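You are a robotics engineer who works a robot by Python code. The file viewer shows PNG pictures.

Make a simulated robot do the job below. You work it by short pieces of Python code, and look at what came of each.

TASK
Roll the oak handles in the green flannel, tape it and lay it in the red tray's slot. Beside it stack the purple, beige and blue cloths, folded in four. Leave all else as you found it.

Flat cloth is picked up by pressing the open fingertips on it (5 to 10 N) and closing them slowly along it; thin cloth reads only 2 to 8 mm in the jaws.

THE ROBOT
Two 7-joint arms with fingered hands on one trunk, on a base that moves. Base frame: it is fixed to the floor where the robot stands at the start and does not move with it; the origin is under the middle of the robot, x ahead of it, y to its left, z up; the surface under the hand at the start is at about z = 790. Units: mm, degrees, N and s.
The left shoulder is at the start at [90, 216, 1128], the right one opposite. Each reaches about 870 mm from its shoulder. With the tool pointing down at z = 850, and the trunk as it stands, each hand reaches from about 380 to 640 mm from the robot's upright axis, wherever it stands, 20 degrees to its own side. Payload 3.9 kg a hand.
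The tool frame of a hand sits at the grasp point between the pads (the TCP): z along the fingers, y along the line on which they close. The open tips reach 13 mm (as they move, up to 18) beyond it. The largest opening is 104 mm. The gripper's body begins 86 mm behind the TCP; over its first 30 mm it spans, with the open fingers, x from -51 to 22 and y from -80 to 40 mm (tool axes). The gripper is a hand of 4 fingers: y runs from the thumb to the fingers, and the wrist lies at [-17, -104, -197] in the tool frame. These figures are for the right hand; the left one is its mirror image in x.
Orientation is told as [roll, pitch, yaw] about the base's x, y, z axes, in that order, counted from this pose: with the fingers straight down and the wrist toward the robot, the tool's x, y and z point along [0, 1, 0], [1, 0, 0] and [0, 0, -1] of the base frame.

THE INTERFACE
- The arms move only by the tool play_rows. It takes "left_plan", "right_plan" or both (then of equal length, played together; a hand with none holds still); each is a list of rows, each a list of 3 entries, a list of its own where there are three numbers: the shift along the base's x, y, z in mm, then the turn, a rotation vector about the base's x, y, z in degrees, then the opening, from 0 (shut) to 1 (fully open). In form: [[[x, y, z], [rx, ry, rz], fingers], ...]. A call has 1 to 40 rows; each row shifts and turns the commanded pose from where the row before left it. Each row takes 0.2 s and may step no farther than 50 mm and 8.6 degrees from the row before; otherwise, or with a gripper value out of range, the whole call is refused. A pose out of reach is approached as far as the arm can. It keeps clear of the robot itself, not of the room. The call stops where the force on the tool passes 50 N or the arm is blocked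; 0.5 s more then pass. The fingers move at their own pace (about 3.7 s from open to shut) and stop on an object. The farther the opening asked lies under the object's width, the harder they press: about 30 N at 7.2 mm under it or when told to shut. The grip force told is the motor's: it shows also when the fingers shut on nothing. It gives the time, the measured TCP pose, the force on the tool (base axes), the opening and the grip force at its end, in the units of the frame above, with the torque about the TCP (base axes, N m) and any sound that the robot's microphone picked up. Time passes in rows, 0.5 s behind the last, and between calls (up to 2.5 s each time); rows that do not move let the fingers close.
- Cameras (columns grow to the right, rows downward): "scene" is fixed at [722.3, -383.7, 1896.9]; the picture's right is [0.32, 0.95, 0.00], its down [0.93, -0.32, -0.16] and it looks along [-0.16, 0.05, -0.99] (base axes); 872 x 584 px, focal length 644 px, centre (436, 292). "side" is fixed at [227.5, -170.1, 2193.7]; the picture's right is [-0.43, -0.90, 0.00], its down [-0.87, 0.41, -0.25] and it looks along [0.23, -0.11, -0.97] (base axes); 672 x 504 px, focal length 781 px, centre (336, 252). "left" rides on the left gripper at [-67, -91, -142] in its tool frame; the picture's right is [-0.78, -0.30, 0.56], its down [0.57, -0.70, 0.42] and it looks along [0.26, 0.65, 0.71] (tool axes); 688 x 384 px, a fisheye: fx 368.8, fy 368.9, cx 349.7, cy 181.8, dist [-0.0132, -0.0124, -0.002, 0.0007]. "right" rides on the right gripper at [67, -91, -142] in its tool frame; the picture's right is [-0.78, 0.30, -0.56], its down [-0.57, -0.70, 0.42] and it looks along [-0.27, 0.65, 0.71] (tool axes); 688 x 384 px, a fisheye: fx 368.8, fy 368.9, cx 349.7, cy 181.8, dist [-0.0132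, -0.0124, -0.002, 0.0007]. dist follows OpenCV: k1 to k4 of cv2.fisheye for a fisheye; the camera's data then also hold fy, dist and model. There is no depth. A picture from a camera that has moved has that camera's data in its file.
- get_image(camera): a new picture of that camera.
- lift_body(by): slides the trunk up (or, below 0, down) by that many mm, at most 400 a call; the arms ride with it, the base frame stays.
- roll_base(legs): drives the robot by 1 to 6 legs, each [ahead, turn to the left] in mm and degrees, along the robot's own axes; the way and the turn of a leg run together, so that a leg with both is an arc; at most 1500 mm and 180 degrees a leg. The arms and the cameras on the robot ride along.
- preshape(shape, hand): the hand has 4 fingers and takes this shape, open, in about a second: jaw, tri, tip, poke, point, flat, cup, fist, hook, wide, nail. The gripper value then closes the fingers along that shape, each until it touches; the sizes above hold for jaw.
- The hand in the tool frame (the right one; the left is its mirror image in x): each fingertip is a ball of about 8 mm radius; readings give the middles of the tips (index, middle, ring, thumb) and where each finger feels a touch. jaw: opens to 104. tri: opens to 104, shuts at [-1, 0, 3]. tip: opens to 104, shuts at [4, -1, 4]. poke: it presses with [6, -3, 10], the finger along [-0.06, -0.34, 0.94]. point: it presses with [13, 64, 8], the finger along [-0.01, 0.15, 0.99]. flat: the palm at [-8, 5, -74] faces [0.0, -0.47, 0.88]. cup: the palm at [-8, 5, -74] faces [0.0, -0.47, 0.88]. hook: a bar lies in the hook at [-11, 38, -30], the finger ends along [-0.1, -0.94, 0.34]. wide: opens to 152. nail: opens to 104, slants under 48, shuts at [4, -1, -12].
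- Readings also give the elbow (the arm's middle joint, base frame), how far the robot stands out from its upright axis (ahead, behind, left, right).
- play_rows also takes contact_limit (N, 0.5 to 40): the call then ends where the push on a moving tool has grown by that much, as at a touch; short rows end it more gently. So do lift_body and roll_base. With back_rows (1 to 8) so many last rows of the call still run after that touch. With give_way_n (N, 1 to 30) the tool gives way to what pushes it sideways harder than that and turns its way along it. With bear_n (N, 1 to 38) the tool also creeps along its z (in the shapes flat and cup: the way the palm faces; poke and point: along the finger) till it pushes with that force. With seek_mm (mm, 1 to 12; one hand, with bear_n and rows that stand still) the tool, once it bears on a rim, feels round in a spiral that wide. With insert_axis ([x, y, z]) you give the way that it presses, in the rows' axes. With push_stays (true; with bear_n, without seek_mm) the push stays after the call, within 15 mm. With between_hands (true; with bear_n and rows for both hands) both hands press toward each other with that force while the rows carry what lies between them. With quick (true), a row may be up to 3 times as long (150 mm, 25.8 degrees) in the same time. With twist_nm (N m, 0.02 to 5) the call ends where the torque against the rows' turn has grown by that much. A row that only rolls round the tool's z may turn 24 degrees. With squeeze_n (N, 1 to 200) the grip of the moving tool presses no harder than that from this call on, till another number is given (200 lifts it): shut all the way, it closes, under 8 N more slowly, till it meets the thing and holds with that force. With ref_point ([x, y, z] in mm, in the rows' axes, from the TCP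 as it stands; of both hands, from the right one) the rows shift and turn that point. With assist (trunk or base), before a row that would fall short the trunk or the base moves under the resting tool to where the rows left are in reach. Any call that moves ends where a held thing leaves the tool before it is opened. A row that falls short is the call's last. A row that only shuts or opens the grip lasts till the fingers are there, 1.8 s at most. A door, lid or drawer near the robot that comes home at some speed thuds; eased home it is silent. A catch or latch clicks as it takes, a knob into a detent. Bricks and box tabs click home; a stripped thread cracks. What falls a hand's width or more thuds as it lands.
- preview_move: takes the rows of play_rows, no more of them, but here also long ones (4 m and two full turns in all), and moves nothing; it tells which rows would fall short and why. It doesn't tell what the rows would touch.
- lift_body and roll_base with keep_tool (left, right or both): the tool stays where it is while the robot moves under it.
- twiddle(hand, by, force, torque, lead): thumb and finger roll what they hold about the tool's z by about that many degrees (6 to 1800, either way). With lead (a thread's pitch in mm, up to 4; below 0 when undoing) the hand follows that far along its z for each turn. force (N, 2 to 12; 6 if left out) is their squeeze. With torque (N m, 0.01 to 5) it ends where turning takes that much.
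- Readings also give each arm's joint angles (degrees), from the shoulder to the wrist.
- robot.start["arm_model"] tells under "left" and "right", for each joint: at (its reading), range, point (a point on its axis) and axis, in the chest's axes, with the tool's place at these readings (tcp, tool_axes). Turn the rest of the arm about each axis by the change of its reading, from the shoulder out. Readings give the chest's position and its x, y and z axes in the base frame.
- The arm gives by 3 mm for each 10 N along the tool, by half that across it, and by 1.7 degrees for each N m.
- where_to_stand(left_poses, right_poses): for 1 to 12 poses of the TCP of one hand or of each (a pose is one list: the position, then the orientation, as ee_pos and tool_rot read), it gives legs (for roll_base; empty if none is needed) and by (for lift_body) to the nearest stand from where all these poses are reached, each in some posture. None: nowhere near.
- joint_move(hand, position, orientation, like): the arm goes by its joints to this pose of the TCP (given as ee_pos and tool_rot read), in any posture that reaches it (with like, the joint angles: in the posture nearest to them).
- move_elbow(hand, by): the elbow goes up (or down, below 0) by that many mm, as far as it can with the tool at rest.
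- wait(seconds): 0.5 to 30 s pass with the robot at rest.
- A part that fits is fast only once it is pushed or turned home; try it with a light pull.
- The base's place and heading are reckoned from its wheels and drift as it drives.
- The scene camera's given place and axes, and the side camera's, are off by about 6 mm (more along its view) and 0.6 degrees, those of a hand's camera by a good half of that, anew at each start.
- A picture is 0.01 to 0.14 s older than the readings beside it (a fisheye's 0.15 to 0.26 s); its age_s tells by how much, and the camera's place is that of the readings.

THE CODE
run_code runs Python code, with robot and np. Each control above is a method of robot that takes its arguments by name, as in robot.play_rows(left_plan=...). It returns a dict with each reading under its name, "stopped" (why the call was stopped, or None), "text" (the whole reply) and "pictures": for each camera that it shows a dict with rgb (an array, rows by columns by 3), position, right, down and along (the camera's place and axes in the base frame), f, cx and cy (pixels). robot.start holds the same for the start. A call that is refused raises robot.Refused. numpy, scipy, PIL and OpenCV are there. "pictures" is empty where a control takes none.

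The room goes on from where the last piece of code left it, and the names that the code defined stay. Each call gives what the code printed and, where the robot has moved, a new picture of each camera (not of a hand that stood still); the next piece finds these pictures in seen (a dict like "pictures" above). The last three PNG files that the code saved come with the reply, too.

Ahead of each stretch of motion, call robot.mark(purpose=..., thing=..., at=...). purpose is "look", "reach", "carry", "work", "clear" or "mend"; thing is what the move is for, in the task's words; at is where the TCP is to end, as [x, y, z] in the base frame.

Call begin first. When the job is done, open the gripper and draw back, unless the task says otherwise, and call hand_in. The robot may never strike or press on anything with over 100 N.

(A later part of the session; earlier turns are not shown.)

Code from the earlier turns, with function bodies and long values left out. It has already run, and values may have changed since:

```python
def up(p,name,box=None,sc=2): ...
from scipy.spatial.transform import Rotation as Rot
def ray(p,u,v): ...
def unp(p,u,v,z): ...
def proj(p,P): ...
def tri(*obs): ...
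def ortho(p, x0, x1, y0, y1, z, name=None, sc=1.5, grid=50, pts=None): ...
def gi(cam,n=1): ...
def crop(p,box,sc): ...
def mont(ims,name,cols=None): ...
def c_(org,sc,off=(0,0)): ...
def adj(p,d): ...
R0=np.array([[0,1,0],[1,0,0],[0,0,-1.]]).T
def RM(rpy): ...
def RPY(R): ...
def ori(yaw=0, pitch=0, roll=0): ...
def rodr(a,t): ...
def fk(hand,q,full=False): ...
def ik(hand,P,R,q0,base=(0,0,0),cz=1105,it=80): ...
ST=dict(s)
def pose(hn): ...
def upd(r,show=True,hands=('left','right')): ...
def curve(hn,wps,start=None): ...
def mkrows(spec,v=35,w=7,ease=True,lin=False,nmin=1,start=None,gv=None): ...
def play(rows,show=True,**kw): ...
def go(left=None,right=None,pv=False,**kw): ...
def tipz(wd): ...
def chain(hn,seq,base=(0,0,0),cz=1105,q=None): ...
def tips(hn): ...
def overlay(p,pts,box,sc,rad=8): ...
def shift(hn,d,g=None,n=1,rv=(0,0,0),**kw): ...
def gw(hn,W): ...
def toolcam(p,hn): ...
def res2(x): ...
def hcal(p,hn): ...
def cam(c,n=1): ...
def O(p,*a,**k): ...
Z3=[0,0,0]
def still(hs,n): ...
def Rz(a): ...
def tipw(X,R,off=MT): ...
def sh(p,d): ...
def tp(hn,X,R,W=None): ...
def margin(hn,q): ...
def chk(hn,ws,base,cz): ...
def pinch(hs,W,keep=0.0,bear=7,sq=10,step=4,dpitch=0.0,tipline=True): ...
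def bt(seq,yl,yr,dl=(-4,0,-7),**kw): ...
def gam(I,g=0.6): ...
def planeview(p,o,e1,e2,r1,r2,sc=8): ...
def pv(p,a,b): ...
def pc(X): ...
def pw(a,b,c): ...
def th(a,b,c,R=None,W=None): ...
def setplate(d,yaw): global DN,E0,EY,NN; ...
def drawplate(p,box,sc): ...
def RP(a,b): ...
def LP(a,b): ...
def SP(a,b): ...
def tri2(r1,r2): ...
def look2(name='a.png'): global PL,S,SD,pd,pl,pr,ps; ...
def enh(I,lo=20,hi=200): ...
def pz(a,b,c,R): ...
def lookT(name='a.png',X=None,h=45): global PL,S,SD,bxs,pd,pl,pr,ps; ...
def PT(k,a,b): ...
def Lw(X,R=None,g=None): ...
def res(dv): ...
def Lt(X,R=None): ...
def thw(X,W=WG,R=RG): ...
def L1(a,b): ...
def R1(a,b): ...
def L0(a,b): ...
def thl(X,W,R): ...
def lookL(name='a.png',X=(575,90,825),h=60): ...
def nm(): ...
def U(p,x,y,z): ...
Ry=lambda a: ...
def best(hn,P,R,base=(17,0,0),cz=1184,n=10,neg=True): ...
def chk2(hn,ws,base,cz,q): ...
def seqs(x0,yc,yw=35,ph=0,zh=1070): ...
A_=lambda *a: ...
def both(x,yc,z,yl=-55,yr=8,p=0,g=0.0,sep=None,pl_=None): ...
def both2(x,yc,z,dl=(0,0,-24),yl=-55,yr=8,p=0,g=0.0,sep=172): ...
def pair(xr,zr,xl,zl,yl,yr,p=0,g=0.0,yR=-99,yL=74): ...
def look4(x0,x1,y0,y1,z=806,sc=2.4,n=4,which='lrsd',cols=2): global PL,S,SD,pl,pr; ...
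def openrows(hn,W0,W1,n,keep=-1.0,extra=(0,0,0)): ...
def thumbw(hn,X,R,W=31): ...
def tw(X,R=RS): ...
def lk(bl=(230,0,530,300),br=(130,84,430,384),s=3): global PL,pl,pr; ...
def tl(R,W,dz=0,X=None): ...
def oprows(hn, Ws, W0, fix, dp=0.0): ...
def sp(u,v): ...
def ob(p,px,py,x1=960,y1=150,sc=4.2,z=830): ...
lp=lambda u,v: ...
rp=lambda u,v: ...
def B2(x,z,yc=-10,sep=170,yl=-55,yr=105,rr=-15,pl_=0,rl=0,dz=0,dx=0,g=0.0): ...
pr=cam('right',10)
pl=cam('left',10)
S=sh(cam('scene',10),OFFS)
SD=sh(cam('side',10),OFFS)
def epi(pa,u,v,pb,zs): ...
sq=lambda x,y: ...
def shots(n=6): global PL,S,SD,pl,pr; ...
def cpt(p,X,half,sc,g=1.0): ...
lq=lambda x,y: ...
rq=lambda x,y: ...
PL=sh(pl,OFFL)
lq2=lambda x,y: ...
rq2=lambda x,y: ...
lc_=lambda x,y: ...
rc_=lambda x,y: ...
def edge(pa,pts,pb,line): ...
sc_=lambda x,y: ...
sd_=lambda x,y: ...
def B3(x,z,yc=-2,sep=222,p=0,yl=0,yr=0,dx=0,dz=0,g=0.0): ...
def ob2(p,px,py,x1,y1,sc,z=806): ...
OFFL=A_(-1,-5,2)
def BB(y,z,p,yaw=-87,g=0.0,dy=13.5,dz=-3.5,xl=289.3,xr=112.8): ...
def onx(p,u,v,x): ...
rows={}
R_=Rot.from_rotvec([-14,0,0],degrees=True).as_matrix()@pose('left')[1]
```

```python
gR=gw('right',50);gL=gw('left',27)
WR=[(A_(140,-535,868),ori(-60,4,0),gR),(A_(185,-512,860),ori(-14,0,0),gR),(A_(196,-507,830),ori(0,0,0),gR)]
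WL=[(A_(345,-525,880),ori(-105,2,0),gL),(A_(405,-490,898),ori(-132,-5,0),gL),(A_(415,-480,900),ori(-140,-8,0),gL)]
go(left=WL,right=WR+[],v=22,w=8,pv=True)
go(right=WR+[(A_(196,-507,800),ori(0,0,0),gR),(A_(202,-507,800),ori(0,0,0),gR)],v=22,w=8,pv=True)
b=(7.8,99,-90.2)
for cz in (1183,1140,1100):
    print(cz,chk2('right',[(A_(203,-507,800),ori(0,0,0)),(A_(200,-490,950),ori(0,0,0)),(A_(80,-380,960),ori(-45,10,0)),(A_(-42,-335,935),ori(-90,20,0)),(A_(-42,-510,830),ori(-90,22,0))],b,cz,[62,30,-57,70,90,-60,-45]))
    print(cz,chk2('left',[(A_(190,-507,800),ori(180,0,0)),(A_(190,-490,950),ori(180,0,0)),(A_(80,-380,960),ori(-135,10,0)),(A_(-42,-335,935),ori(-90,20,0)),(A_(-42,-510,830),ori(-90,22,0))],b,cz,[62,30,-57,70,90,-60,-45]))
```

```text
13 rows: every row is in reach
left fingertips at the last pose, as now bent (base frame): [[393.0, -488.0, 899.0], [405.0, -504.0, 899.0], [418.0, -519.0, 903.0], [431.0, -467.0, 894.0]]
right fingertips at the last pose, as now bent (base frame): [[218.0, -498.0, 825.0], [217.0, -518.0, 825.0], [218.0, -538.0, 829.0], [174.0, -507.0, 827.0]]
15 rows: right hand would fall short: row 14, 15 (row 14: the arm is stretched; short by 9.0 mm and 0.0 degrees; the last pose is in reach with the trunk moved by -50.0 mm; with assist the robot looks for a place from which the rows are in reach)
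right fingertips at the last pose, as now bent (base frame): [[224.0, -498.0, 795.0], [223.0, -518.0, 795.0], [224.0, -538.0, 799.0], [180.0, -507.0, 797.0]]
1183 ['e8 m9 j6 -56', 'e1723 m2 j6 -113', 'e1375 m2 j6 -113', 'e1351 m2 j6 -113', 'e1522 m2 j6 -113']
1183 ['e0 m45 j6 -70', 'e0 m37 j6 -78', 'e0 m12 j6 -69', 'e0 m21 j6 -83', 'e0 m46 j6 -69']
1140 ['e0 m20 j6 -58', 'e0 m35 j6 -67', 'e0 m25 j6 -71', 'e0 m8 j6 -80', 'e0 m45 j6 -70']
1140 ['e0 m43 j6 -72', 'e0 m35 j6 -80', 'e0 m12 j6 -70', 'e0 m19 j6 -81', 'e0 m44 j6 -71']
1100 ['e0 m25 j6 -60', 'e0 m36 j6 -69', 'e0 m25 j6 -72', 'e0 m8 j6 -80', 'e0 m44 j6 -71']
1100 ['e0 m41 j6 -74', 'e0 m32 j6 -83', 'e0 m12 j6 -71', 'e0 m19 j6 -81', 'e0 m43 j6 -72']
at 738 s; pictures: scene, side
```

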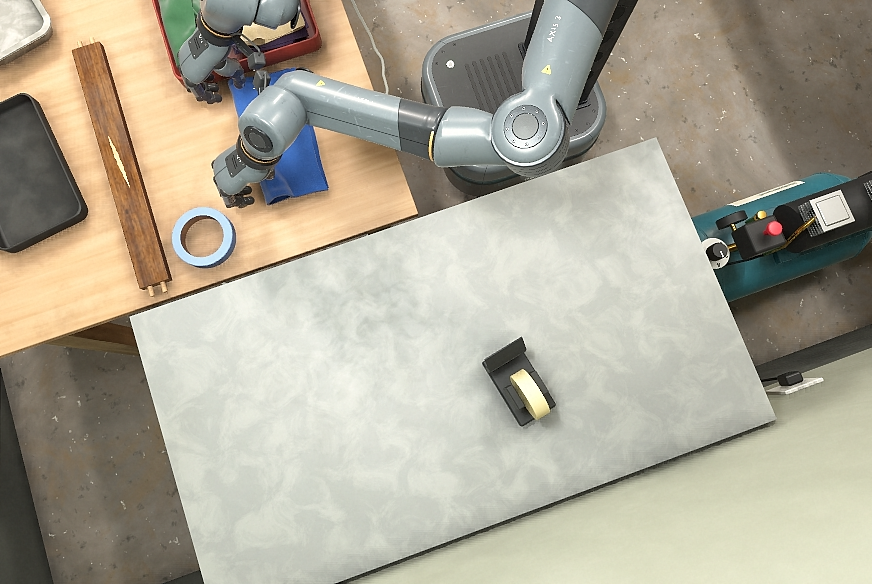

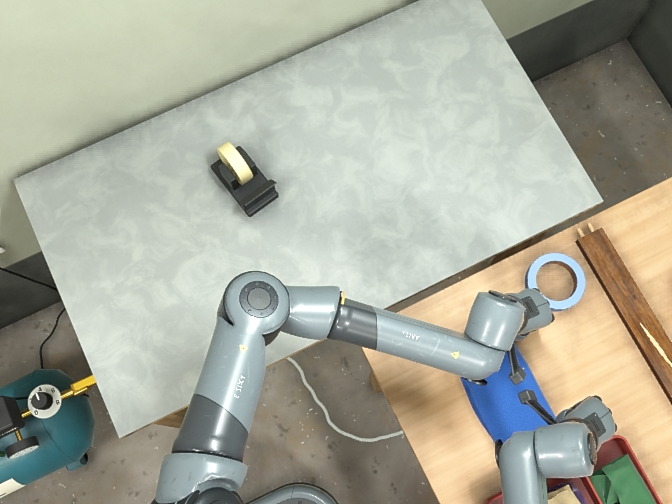

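```python
gL=gw('left',50);gR=gw('right',27)
WL=[(A_(262,-530,866),ori(-120,4,0),gL),(A_(208,-508,858),ori(-166,0,0),gL),(A_(197,-502,828),ori(-180,0,0),gL)]
WR=[(A_(40,-555,900),ori(-75,2,0),gR),(A_(-150,-545,925),ori(-45,-5,0),gR),(A_(-235,-520,925),ori(-35,-8,0),gR)]
rest=[(A_(191,-502,797),ori(-180,0,0),gL),(A_(191,-495,945),ori(-180,0,0),gL),(A_(90,-390,962),ori(-135,10,0),gL),(A_(-42,-325,945),ori(-90,18,0),gL),(A_(-42,-345,915),ori(-90,20,0),gL),(A_(-42,-440,895),ori(-90,22,0),gL),(A_(-42,-505,826),ori(-90,22,0),gL)]
def pvlong(left=None,right=None):
    rows={}
    for hn,ws in (('left',left),('right',right)):
        if ws is None: continue
        P,R=pose(hn);rr=[]
        for w in ws:
            rr.append([(w[0]-P).tolist(),Rot.from_matrix(w[1]@R.T).as_rotvec(degrees=True).tolist(),w[2]]);P,R=w[0],w[1]
        rows[hn+'_plan']=rr
    print(robot.preview_move(**rows)['text'])
pvlong(WL+rest,WR+[WR[-1]]*len(rest))
```

```text
every row is in reach
left fingertips at the last pose, as now bent (base frame): [[-51.0, -524.0, 814.0], [-31.0, -525.0, 814.0], [-11.0, -526.0, 818.0], [-42.0, -484.0, 831.0]]
right fingertips at the last pose, as now bent (base frame): [[-211.0, -526.0, 924.0], [-224.0, -541.0, 923.0], [-235.0, -558.0, 927.0], [-252.0, -508.0, 919.0]]
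at 738 s; pictures: scene, side
```

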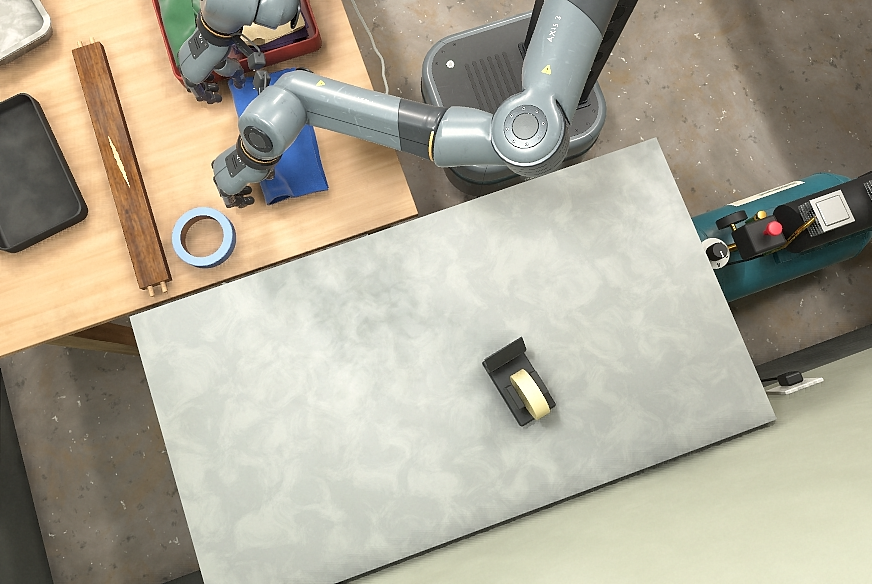

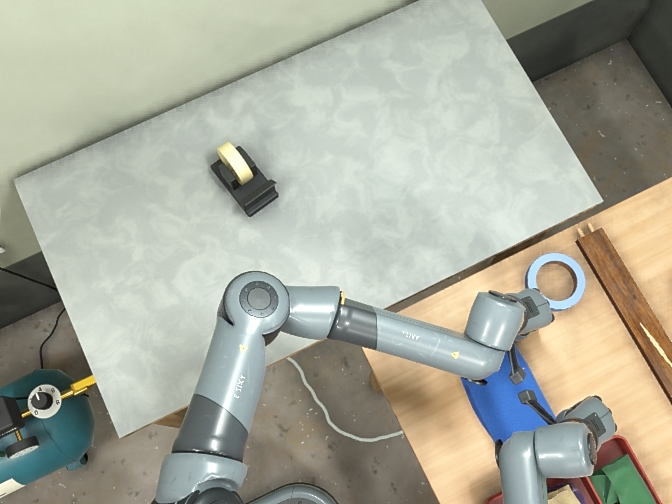

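```python
WL=[(A_(262,-530,866),ori(-120,4,0),gL),(A_(206,-508,858),ori(-167,0,0),gL),(A_(195,-502,826),ori(-181.5,0,0),gL)]
WR=[(A_(10,-540,905),ori(-78,2,0),gR),(A_(-165,-490,933),ori(-52,-11,0),gR),(A_(-215,-470,935),ori(-45,-15,0),gR)]
pvlong(WL+rest,WR+[WR[-1]]*len(rest))
robot.mark(purpose="reach",thing="blue cloth (middle of the strip)",at=[195,-502,797])
r=go(left=WL,right=WR,v=26,w=8)
look4(30,370,-620,-380,z=790,sc=2.6,n=6,which='lsd',cols=3)
print(tips('left'))
```

```text
every row is in reach
left fingertips at the last pose, as now bent (base frame): [[-51.0, -524.0, 814.0], [-31.0, -525.0, 814.0], [-11.0, -526.0, 818.0], [-42.0, -484.0, 831.0]]
right fingertips at the last pose, as now bent (base frame): [[-193.0, -480.0, 936.0], [-208.0, -493.0, 936.0], [-222.0, -507.0, 940.0], [-229.0, -456.0, 926.0]]
t 741.6 stopped: None base [7.8, 99.0, -90.2] chest z 1182.6
  left [194.3, -503.1, 825.2] [0.0, -0.3, 178.4] F [-0.3, 0.2, -0.3] w 49.0 gf 0.0 elb [406.9, -196.0, 1099.1] q [52, 52, -54, 78, 107, -68, -69]
  right [-215.3, -469.8, 934.0] [0.0, -14.9, -45.0] F [-0.4, 0.2, -0.3] w 26.7 gf 0.1 elb [-494.2, -71.9, 1184.0] q [38, 87, -51, 120, 86, -24, -4]
   | left joints allow a turn about the tool's z of: [110.0, -210.0]
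   | right joints allow a turn about the tool's z of: [0.0, 0.0]
[[ 161.98016233 -491.99324681  821.97073903]
 [ 161.09183542 -512.97662437  821.5723153 ]
 [ 160.31812092 -534.26332036  825.57330766]
 [ 228.67547576 -503.86011597  821.91992534]]
at 742 s; pictures: scene, right, left, side, p177.png
```

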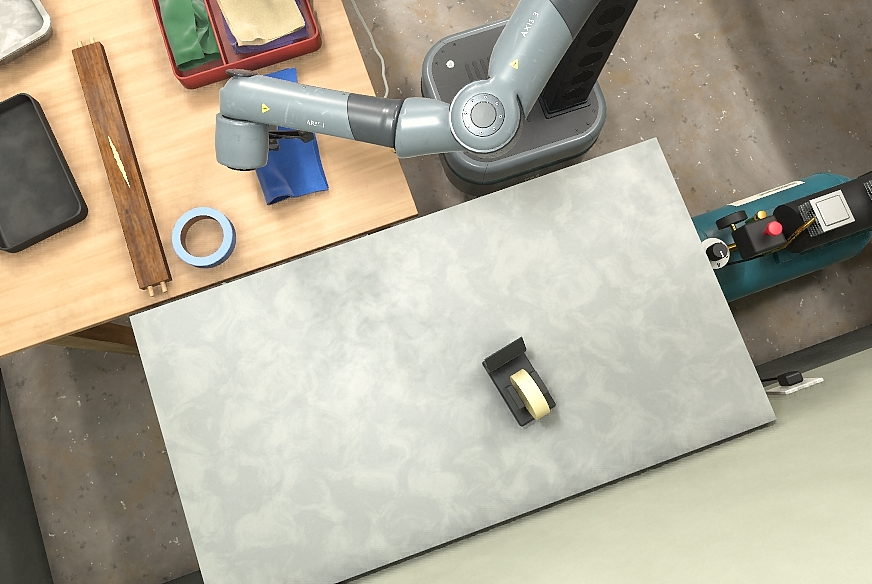

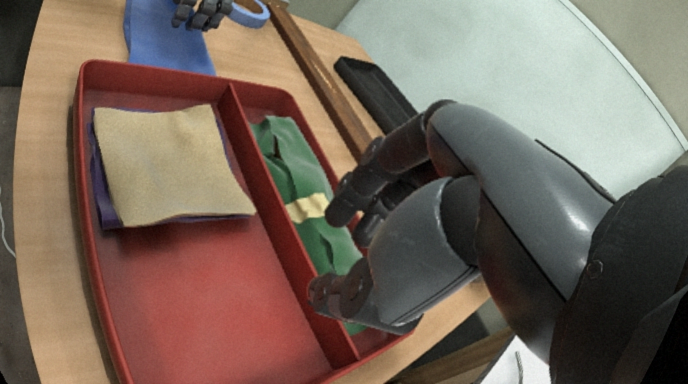

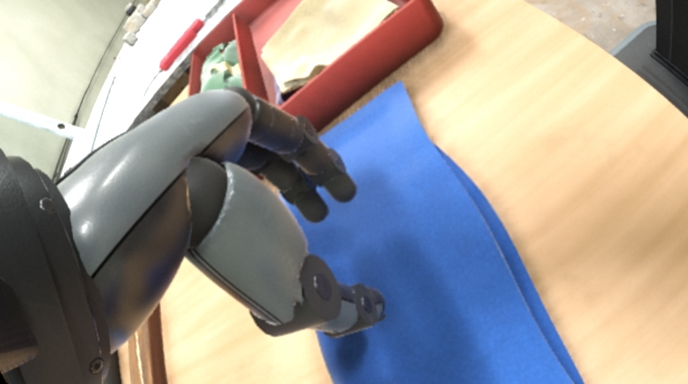

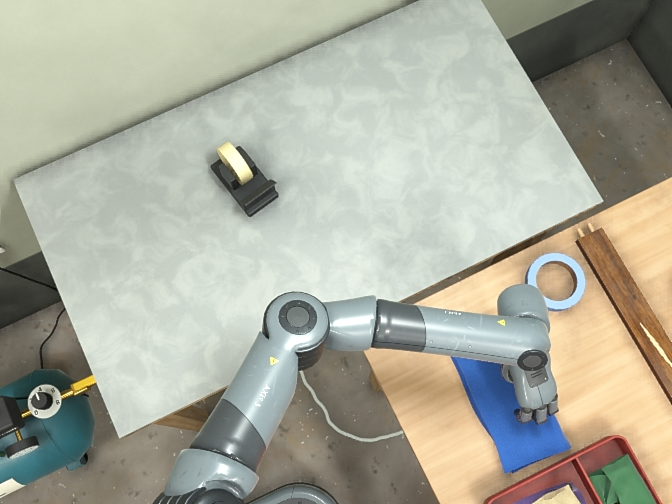

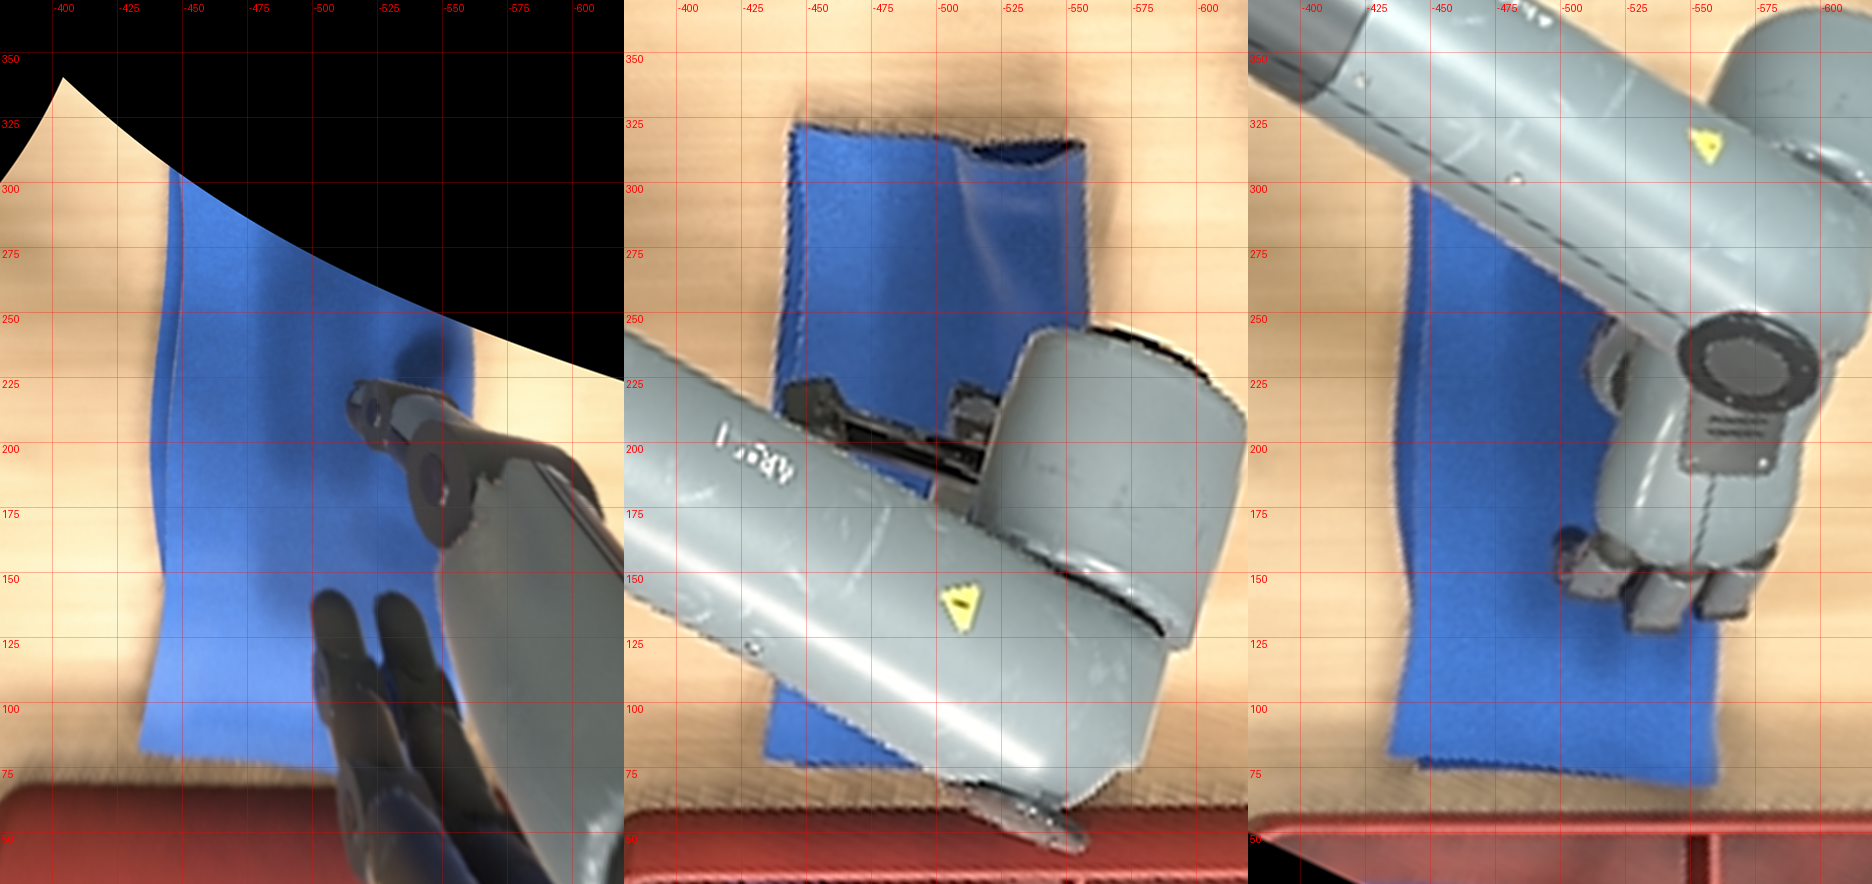

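```python
r=go(left=[(A_(195,-503,803),ori(-181.5,0,0),gL)],v=9)
r=play(still(['left'],6),bear_n=7)
robot.mark(purpose="work",thing="blue cloth (pinch its middle)",at=[188,-503,797])
r=pinch(['left'],50,keep=0.3,sq=16,bear=7,tipline=False)
r=play(still(['left'],4),bear_n=3,squeeze_n=17)
shots(6)
mont([cpt(pl,pose('left')[0],110,3.5,0.7),cpt(SD,pose('left')[0],70,5.5,0.7)],nm(),2)
print(ST['left_fingertips'])
```

```text
t 742.8 stopped: None base [7.8, 99.0, -90.2] chest z 1183.4
  left [195.0, -502.8, 803.3] [0.2, 0.2, 178.4] F [-0.4, 0.1, -0.2] w 49.0 gf 0.1 elb [401.1, -197.9, 1093.1] q [51, 51, -56, 75, 107, -66, -71]
   | left joints allow a turn about the tool's z of: [60.0, -180.0]
t 744.5 stopped: None base [7.8, 99.0, -90.2] chest z 1183.5
  left [194.9, -503.0, 796.6] [0.4, 0.1, 178.5] F [-0.2, 0.2, 7.2] w 49.2 gf 0.0 elb [399.1, -198.1, 1089.0] q [51, 50, -56, 74, 106, -66, -72]
   | left_mean force: [-0.09, 0.29, 3.83]
   | right_mean force: [-0.23, 0.15, -0.34]
   | left joints allow a turn about the tool's z of: [60.0, -220.0]
t 750.2 stopped: None base [7.8, 99.0, -90.2] chest z 1183.4
  left [188.2, -503.3, 795.5] [0.3, 0.1, 178.5] F [0.2, 1.3, 7.4] w 14.7 gf 16.1 elb [395.9, -198.9, 1086.9] q [51, 49, -56, 74, 106, -65, -71]
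   | left_mean force: [0.32, 0.96, 7.49]
   | right_mean force: [-0.14, 0.17, -0.35]
   | left joints allow a turn about the tool's z of: [60.0, -220.0]
t 751.2 stopped: None base [7.8, 99.0, -90.2] chest z 1183.4
  left [188.1, -503.3, 796.6] [0.3, 0.2, 178.5] F [0.2, 0.4, 3.5] w 12.2 gf 17.6 elb [396.1, -198.9, 1088.1] q [51, 49, -56, 75, 106, -65, -70]
   | left_mean force: [0.27, 0.52, 5.23]
   | right_mean force: [-0.12, 0.18, -0.35]
   | left joints allow a turn about the tool's z of: [60.0, -180.0]
(229, 134, 449, 354) 3.5
(440, 328, 580, 468) 5.5
[[-7.5, 12.9, 4.2], [11.6, 13.1, 3.0], [30.7, 8.5, 0.9], [-0.8, -9.3, 1.0]]
at 751 s; pictures: scene, left, side, p178.png
```

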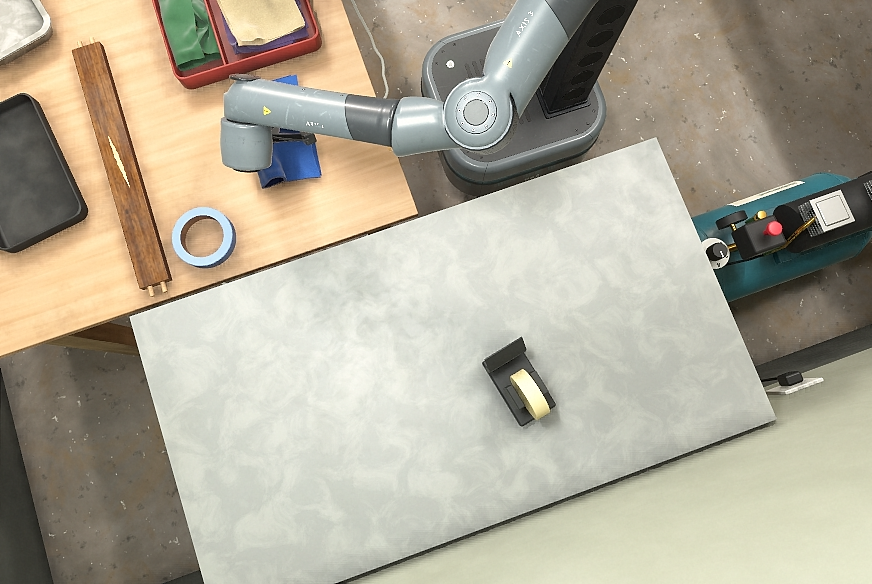

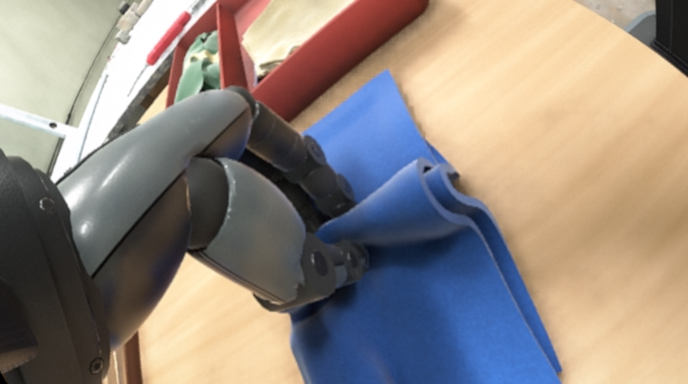

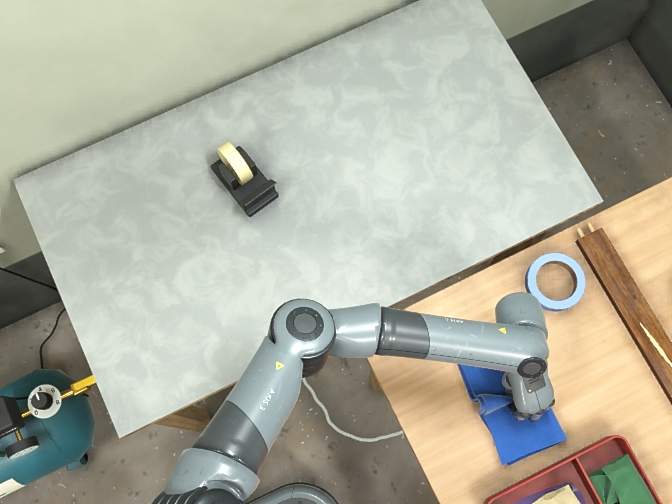

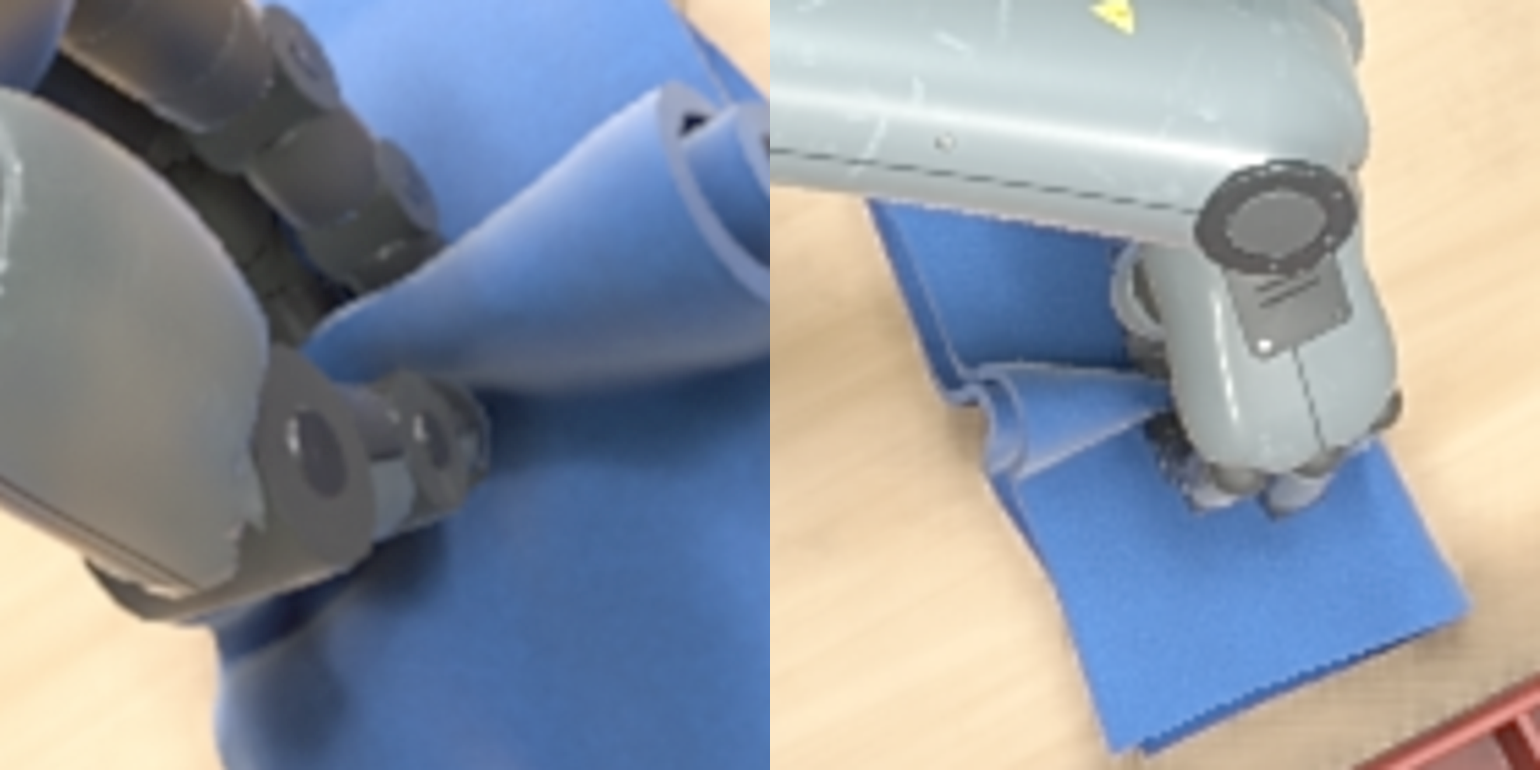

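```python
robot.mark(purpose="carry",thing="blue cloth",at=[-42,-505,828])
r=play({'left_plan':[[[0,0,z],Z3,0.0] for z in (2,3,5,8,10,12,14,14,14,14,14,14,13,10,5)]})
shots(6)
P=pose('left')[0]
mont([cpt(pl,P-A_(0,0,50),130,3,0.7),cpt(pr,P-A_(0,0,70),65,6,0.7),cpt(SD,P-A_(0,0,70),65,6,0.7),cpt(S,P-A_(0,0,70),65,6,0.7)],nm(),2)
print(ST['left_fingertips'])
```

```text
t 754.5 stopped: None base [7.8, 99.0, -90.2] chest z 1183.3
  left [188.9, -502.6, 946.5] [0.2, 0.2, 178.6] F [-0.2, 0.3, -0.6] w 9.4 gf 16.6 elb [425.0, -195.0, 1147.0] q [59, 60, -50, 87, 111, -75, -58]
   | left joints allow a turn about the tool's z of: [120.0, -210.0]
(258, 138, 518, 398) 3
(128, -83, 258, 47) 6
(455, 329, 585, 459) 6
(199, 46, 329, 176) 6
[[-7.5, 12.9, 4.2], [10.4, 12.9, 3.6], [29.9, 8.5, 1.0], [-0.8, -9.3, 1.0]]
at 755 s; pictures: scene, left, side, p179.png
```

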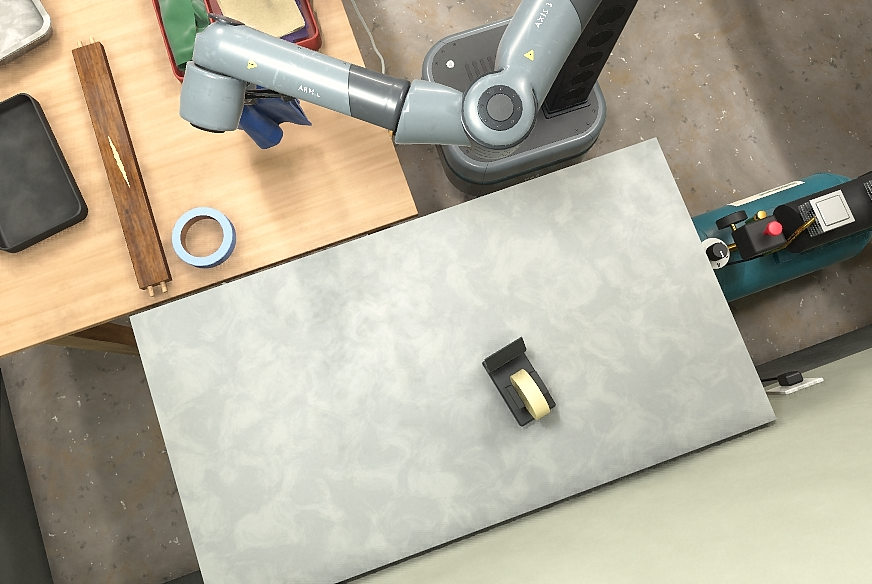

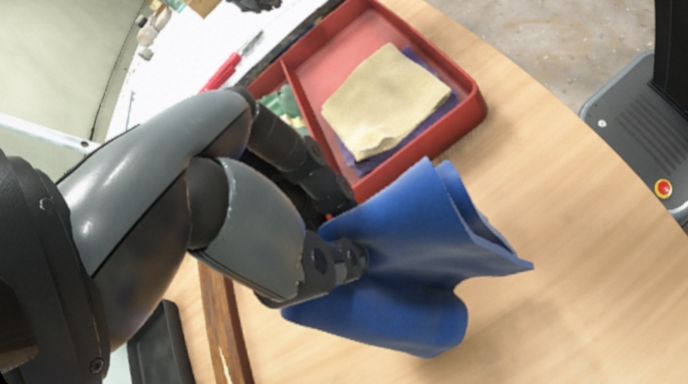

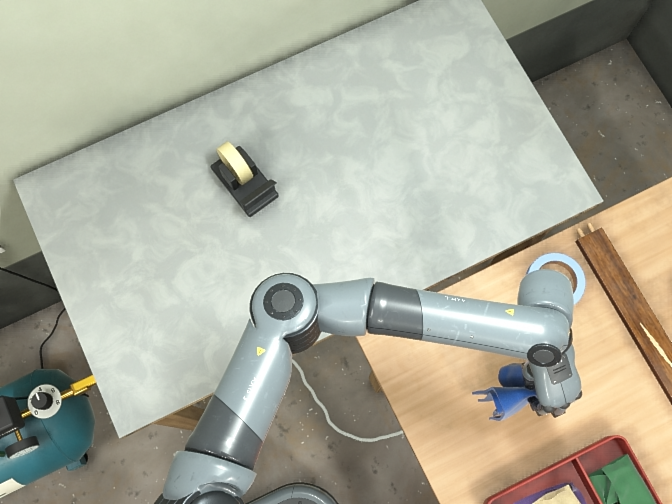

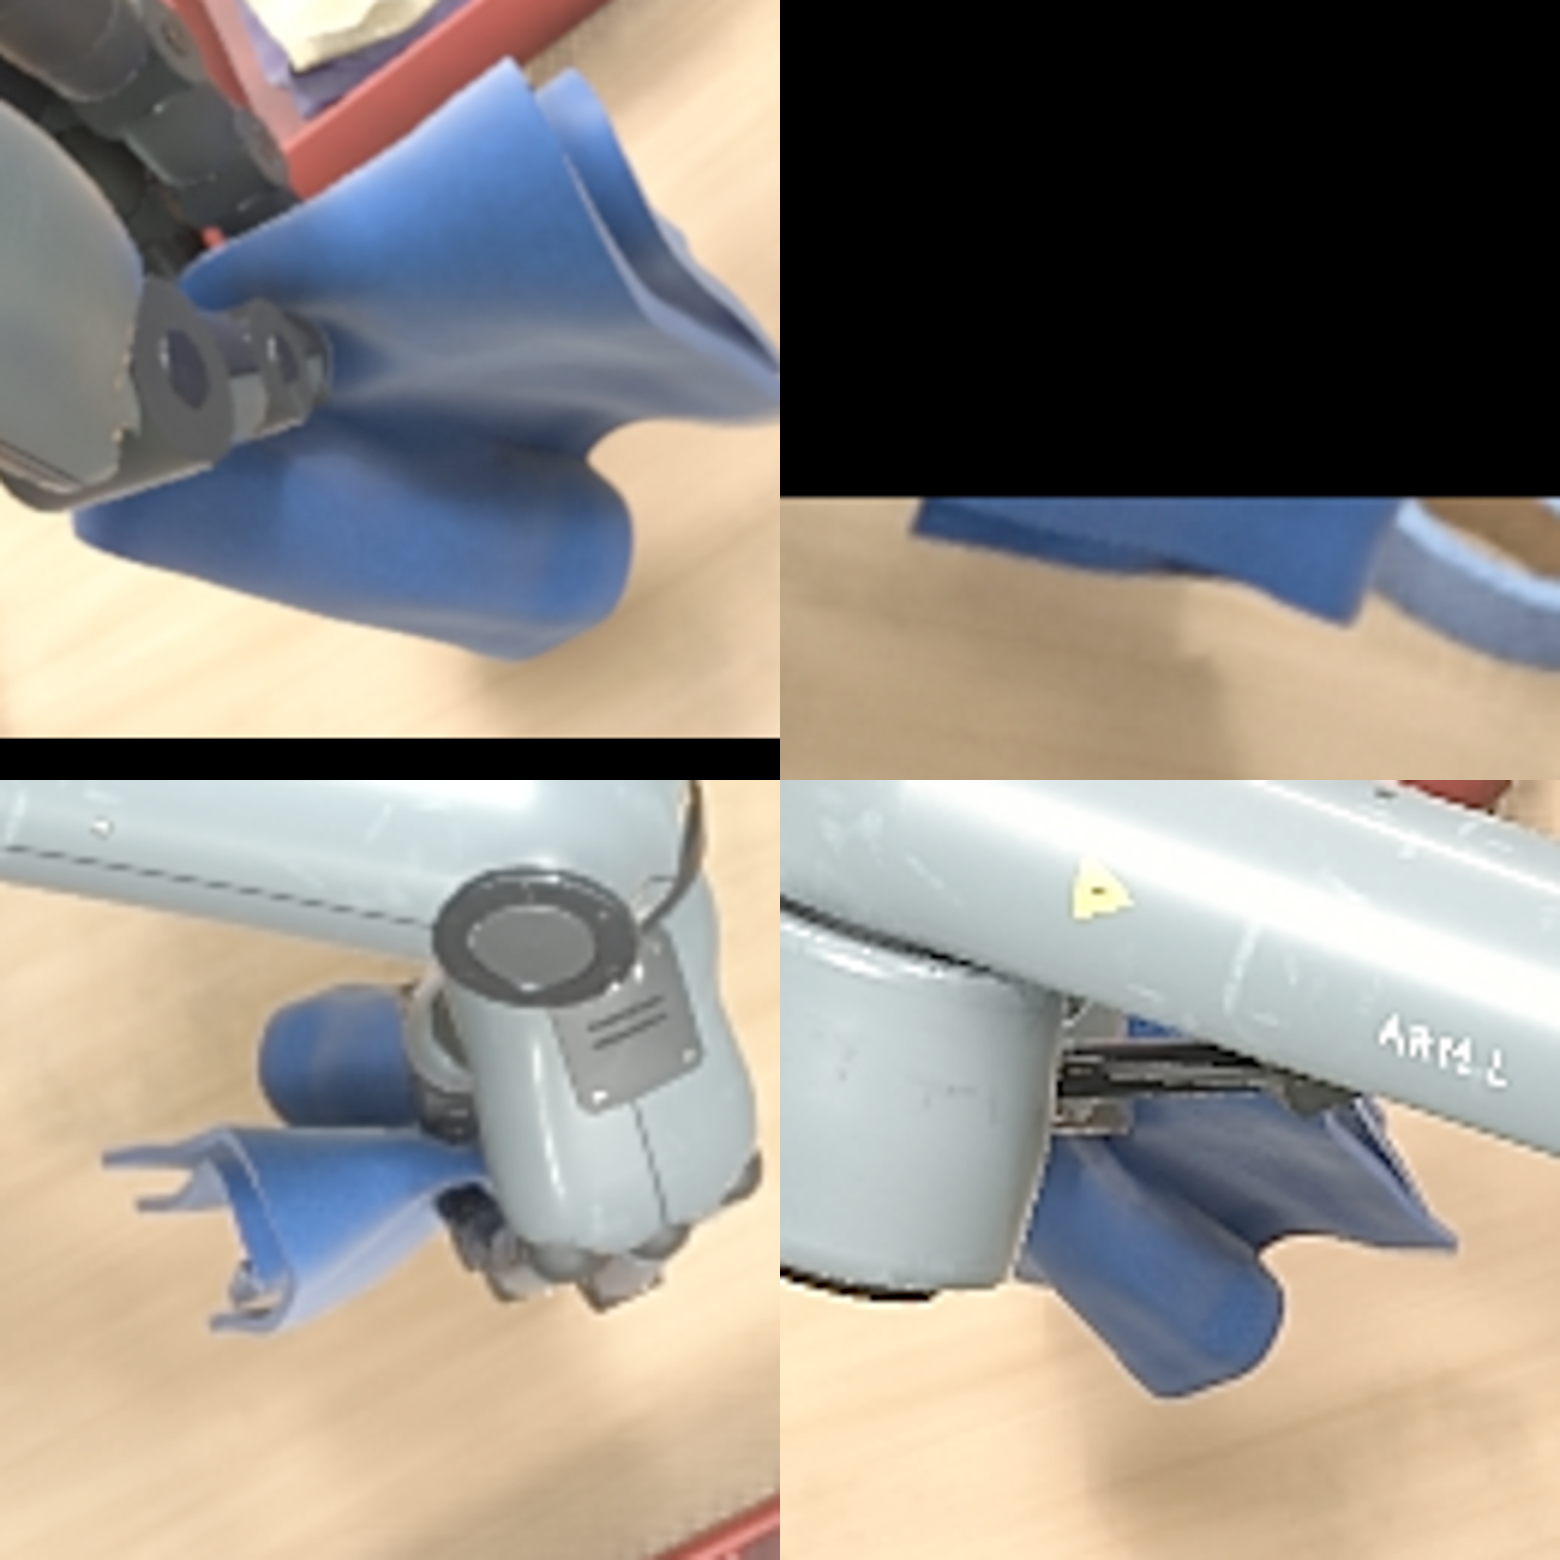

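```python
Pt=pose('left')[0]+OFFL;Rl=pose('left')[1]
def rel(X): return (Rl.T@(X[0]-Pt)).round(0),X[1]
print('flute tip',rel(tri((PL,429.7,357),(S,263,149))))
print('thumb open corner',rel(tri((PL,533,266),(S,311.5,124),(SD,472.5,392.3))))
print('top open outer',rel(tri((PL,258+510/3,138+60/3),(SD,455+290/6,329+(1300-780)/6))))
print('finger open corner',rel(tri((pr,128+(912-780)/6,-83+533/6),(SD,455+212/6,329+(1325-780)/6))))
o,d=ray(pr,128+(1350-780)/6,-83+625/6)
for x in (165,180,195): print('finger fold corner',x,(Rl.T@(o+d*(x-o[0])/d[0]-Pt)).round(0))
mont([O(pr,-160,80,-600,-340,806,sc=3.2,grid=25),O(PL,-160,80,-600,-340,806,sc=3.2,grid=25)],nm(),2)
mont([O(pr,-160,80,-600,-340,821,sc=3.2,grid=25),O(PL,-160,80,-600,-340,821,sc=3.2,grid=25)],nm(),2)
```

```text
flute tip (array([ 19., -48., 108.]), [0.4, 0.4])
thumb open corner (array([-73., -37.,  88.]), [1.3, 1.1, 0.5])
top open outer (array([-59.,  15.,   6.]), [1.1, 1.1])
finger open corner (array([-56.,  18., 114.]), [4.9, 4.9])
finger fold corner 165 [ 55.  22. 107.]
finger fold corner 180 [ 62.   7. 114.]
finger fold corner 195 [ 70.  -8. 122.]
at 755 s; pictures: p180.png, p181.png
```

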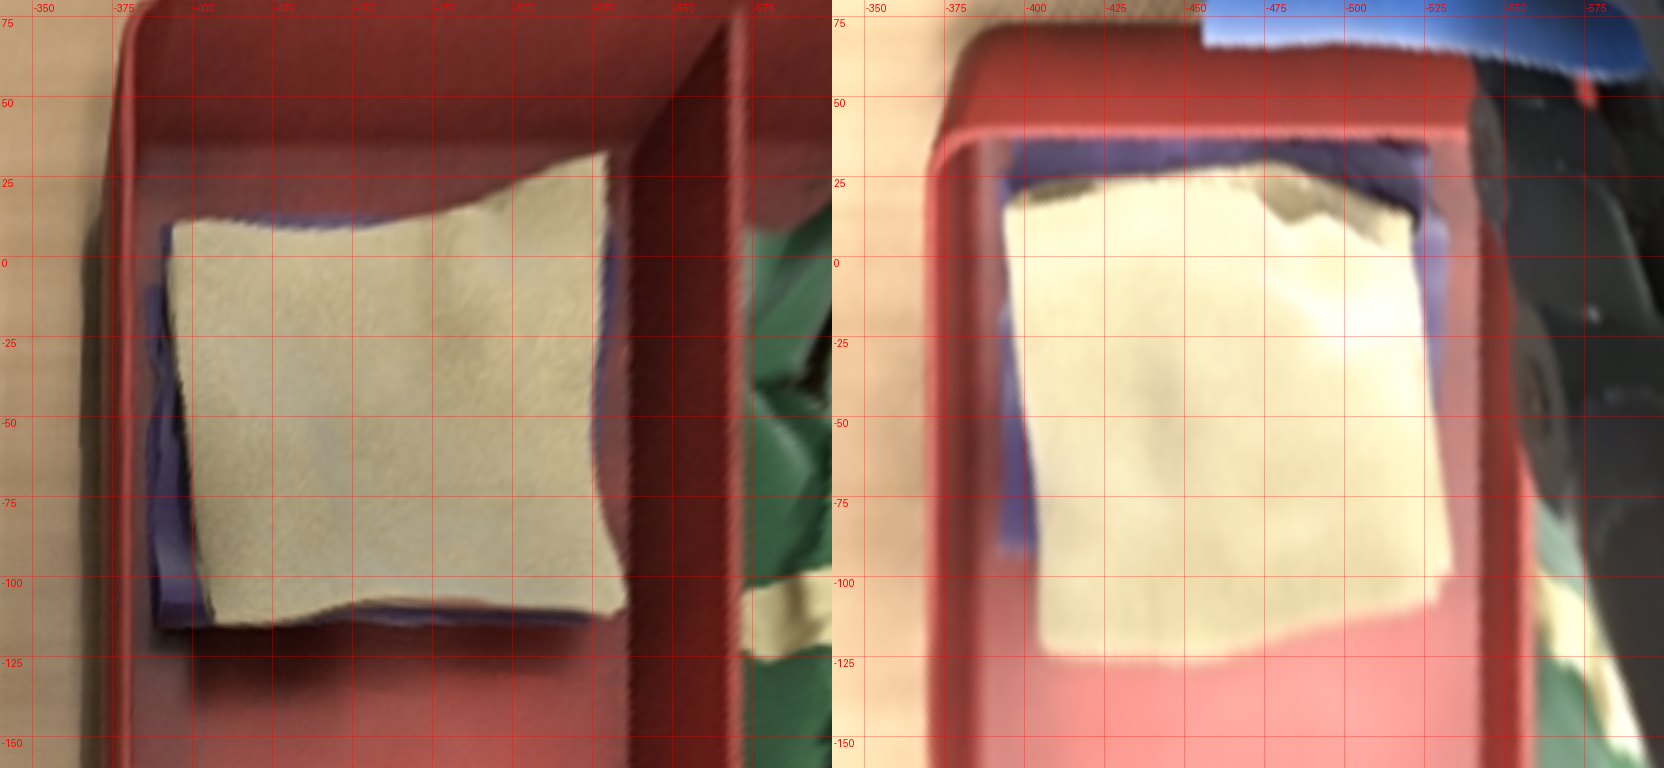

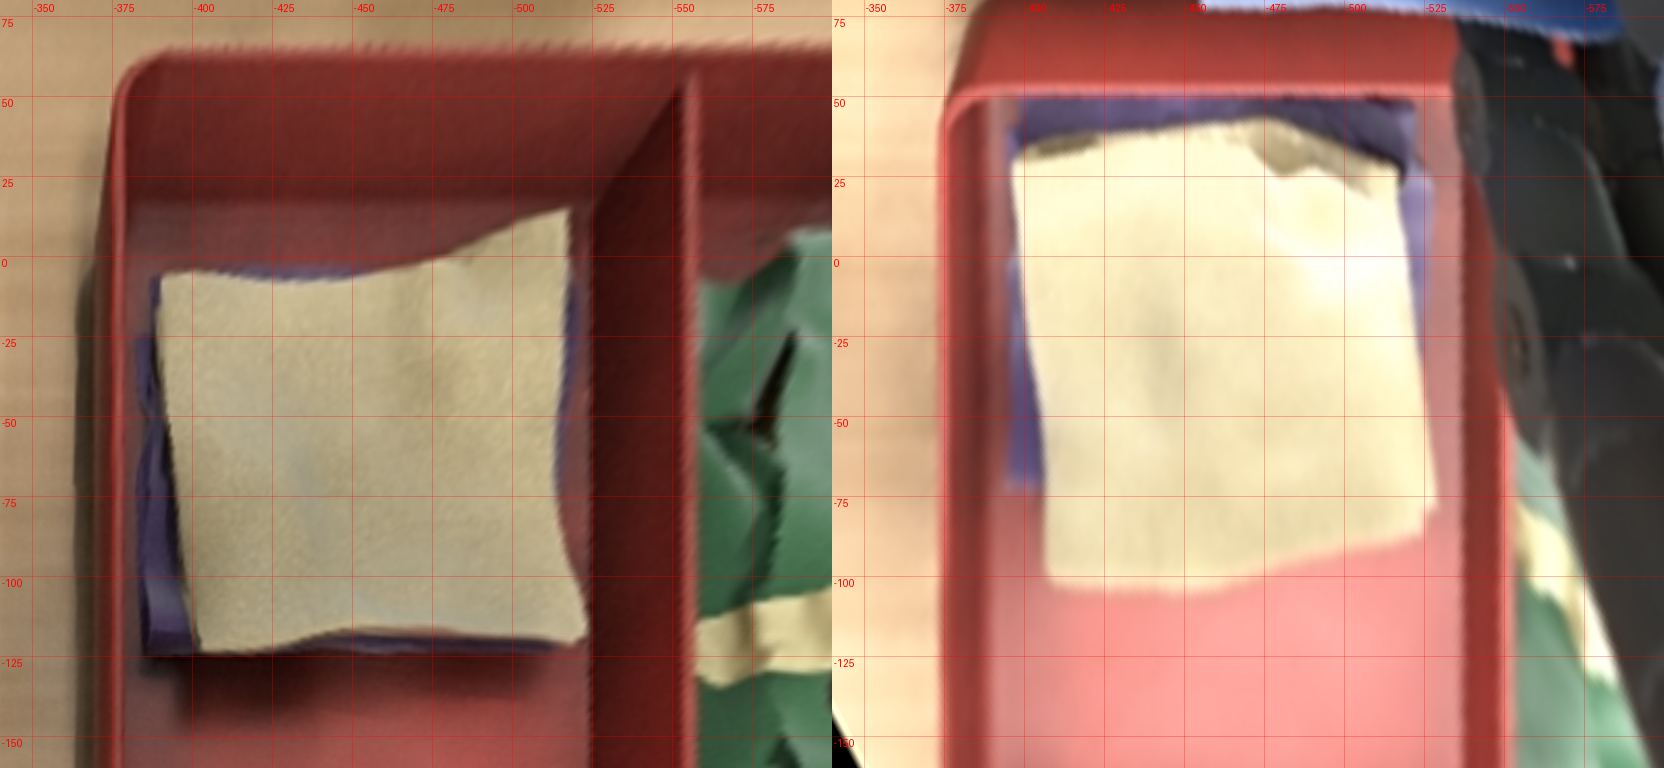

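```python
W1=[(A_(150,-440,958),ori(-155,4,0),0.0),(A_(40,-345,957),ori(-112,12,0),0.0),(A_(-43,-328,930),ori(-90,18,0),0.0)]
pvlong(W1+[(A_(-43,-345,914),ori(-90,20,0),0.0),(A_(-43,-430,903),ori(-90,22,0),0.0),(A_(-43,-503,828),ori(-90,22,0),0.0)])
r=go(left=W1,v=20,w=6.5)
shots(6)
P=pose('left')[0]
mont([cpt(pl,P-A_(0,0,50),130,3,0.7),cpt(pr,P-A_(0,0,70),130,3,0.7),cpt(S,P-A_(0,0,70),65,6,0.7)],nm(),2)
```

```text
every row is in reach
left fingertips at the last pose, as now bent (base frame): [[-51.0, -514.0, 820.0], [-32.0, -514.0, 820.0], [-13.0, -510.0, 824.0], [-45.0, -495.0, 831.0]]
t 759.7 stopped: None base [7.8, 99.0, -90.2] chest z 1182.8
  left [-43.3, -328.5, 930.2] [0.0, 18.1, -90.1] F [-0.2, 0.0, -0.6] w 8.1 gf 16.8 elb [322.0, -252.9, 1116.0] q [66, 37, -71, 125, 55, -96, 97]
   | left joints allow a turn about the tool's z of: [250.0, -110.0]
(248, 116, 508, 376) 3
(-97, -34, 163, 226) 3
(259, -94, 389, 36) 6
at 760 s; pictures: scene, left, side, p182.png
```

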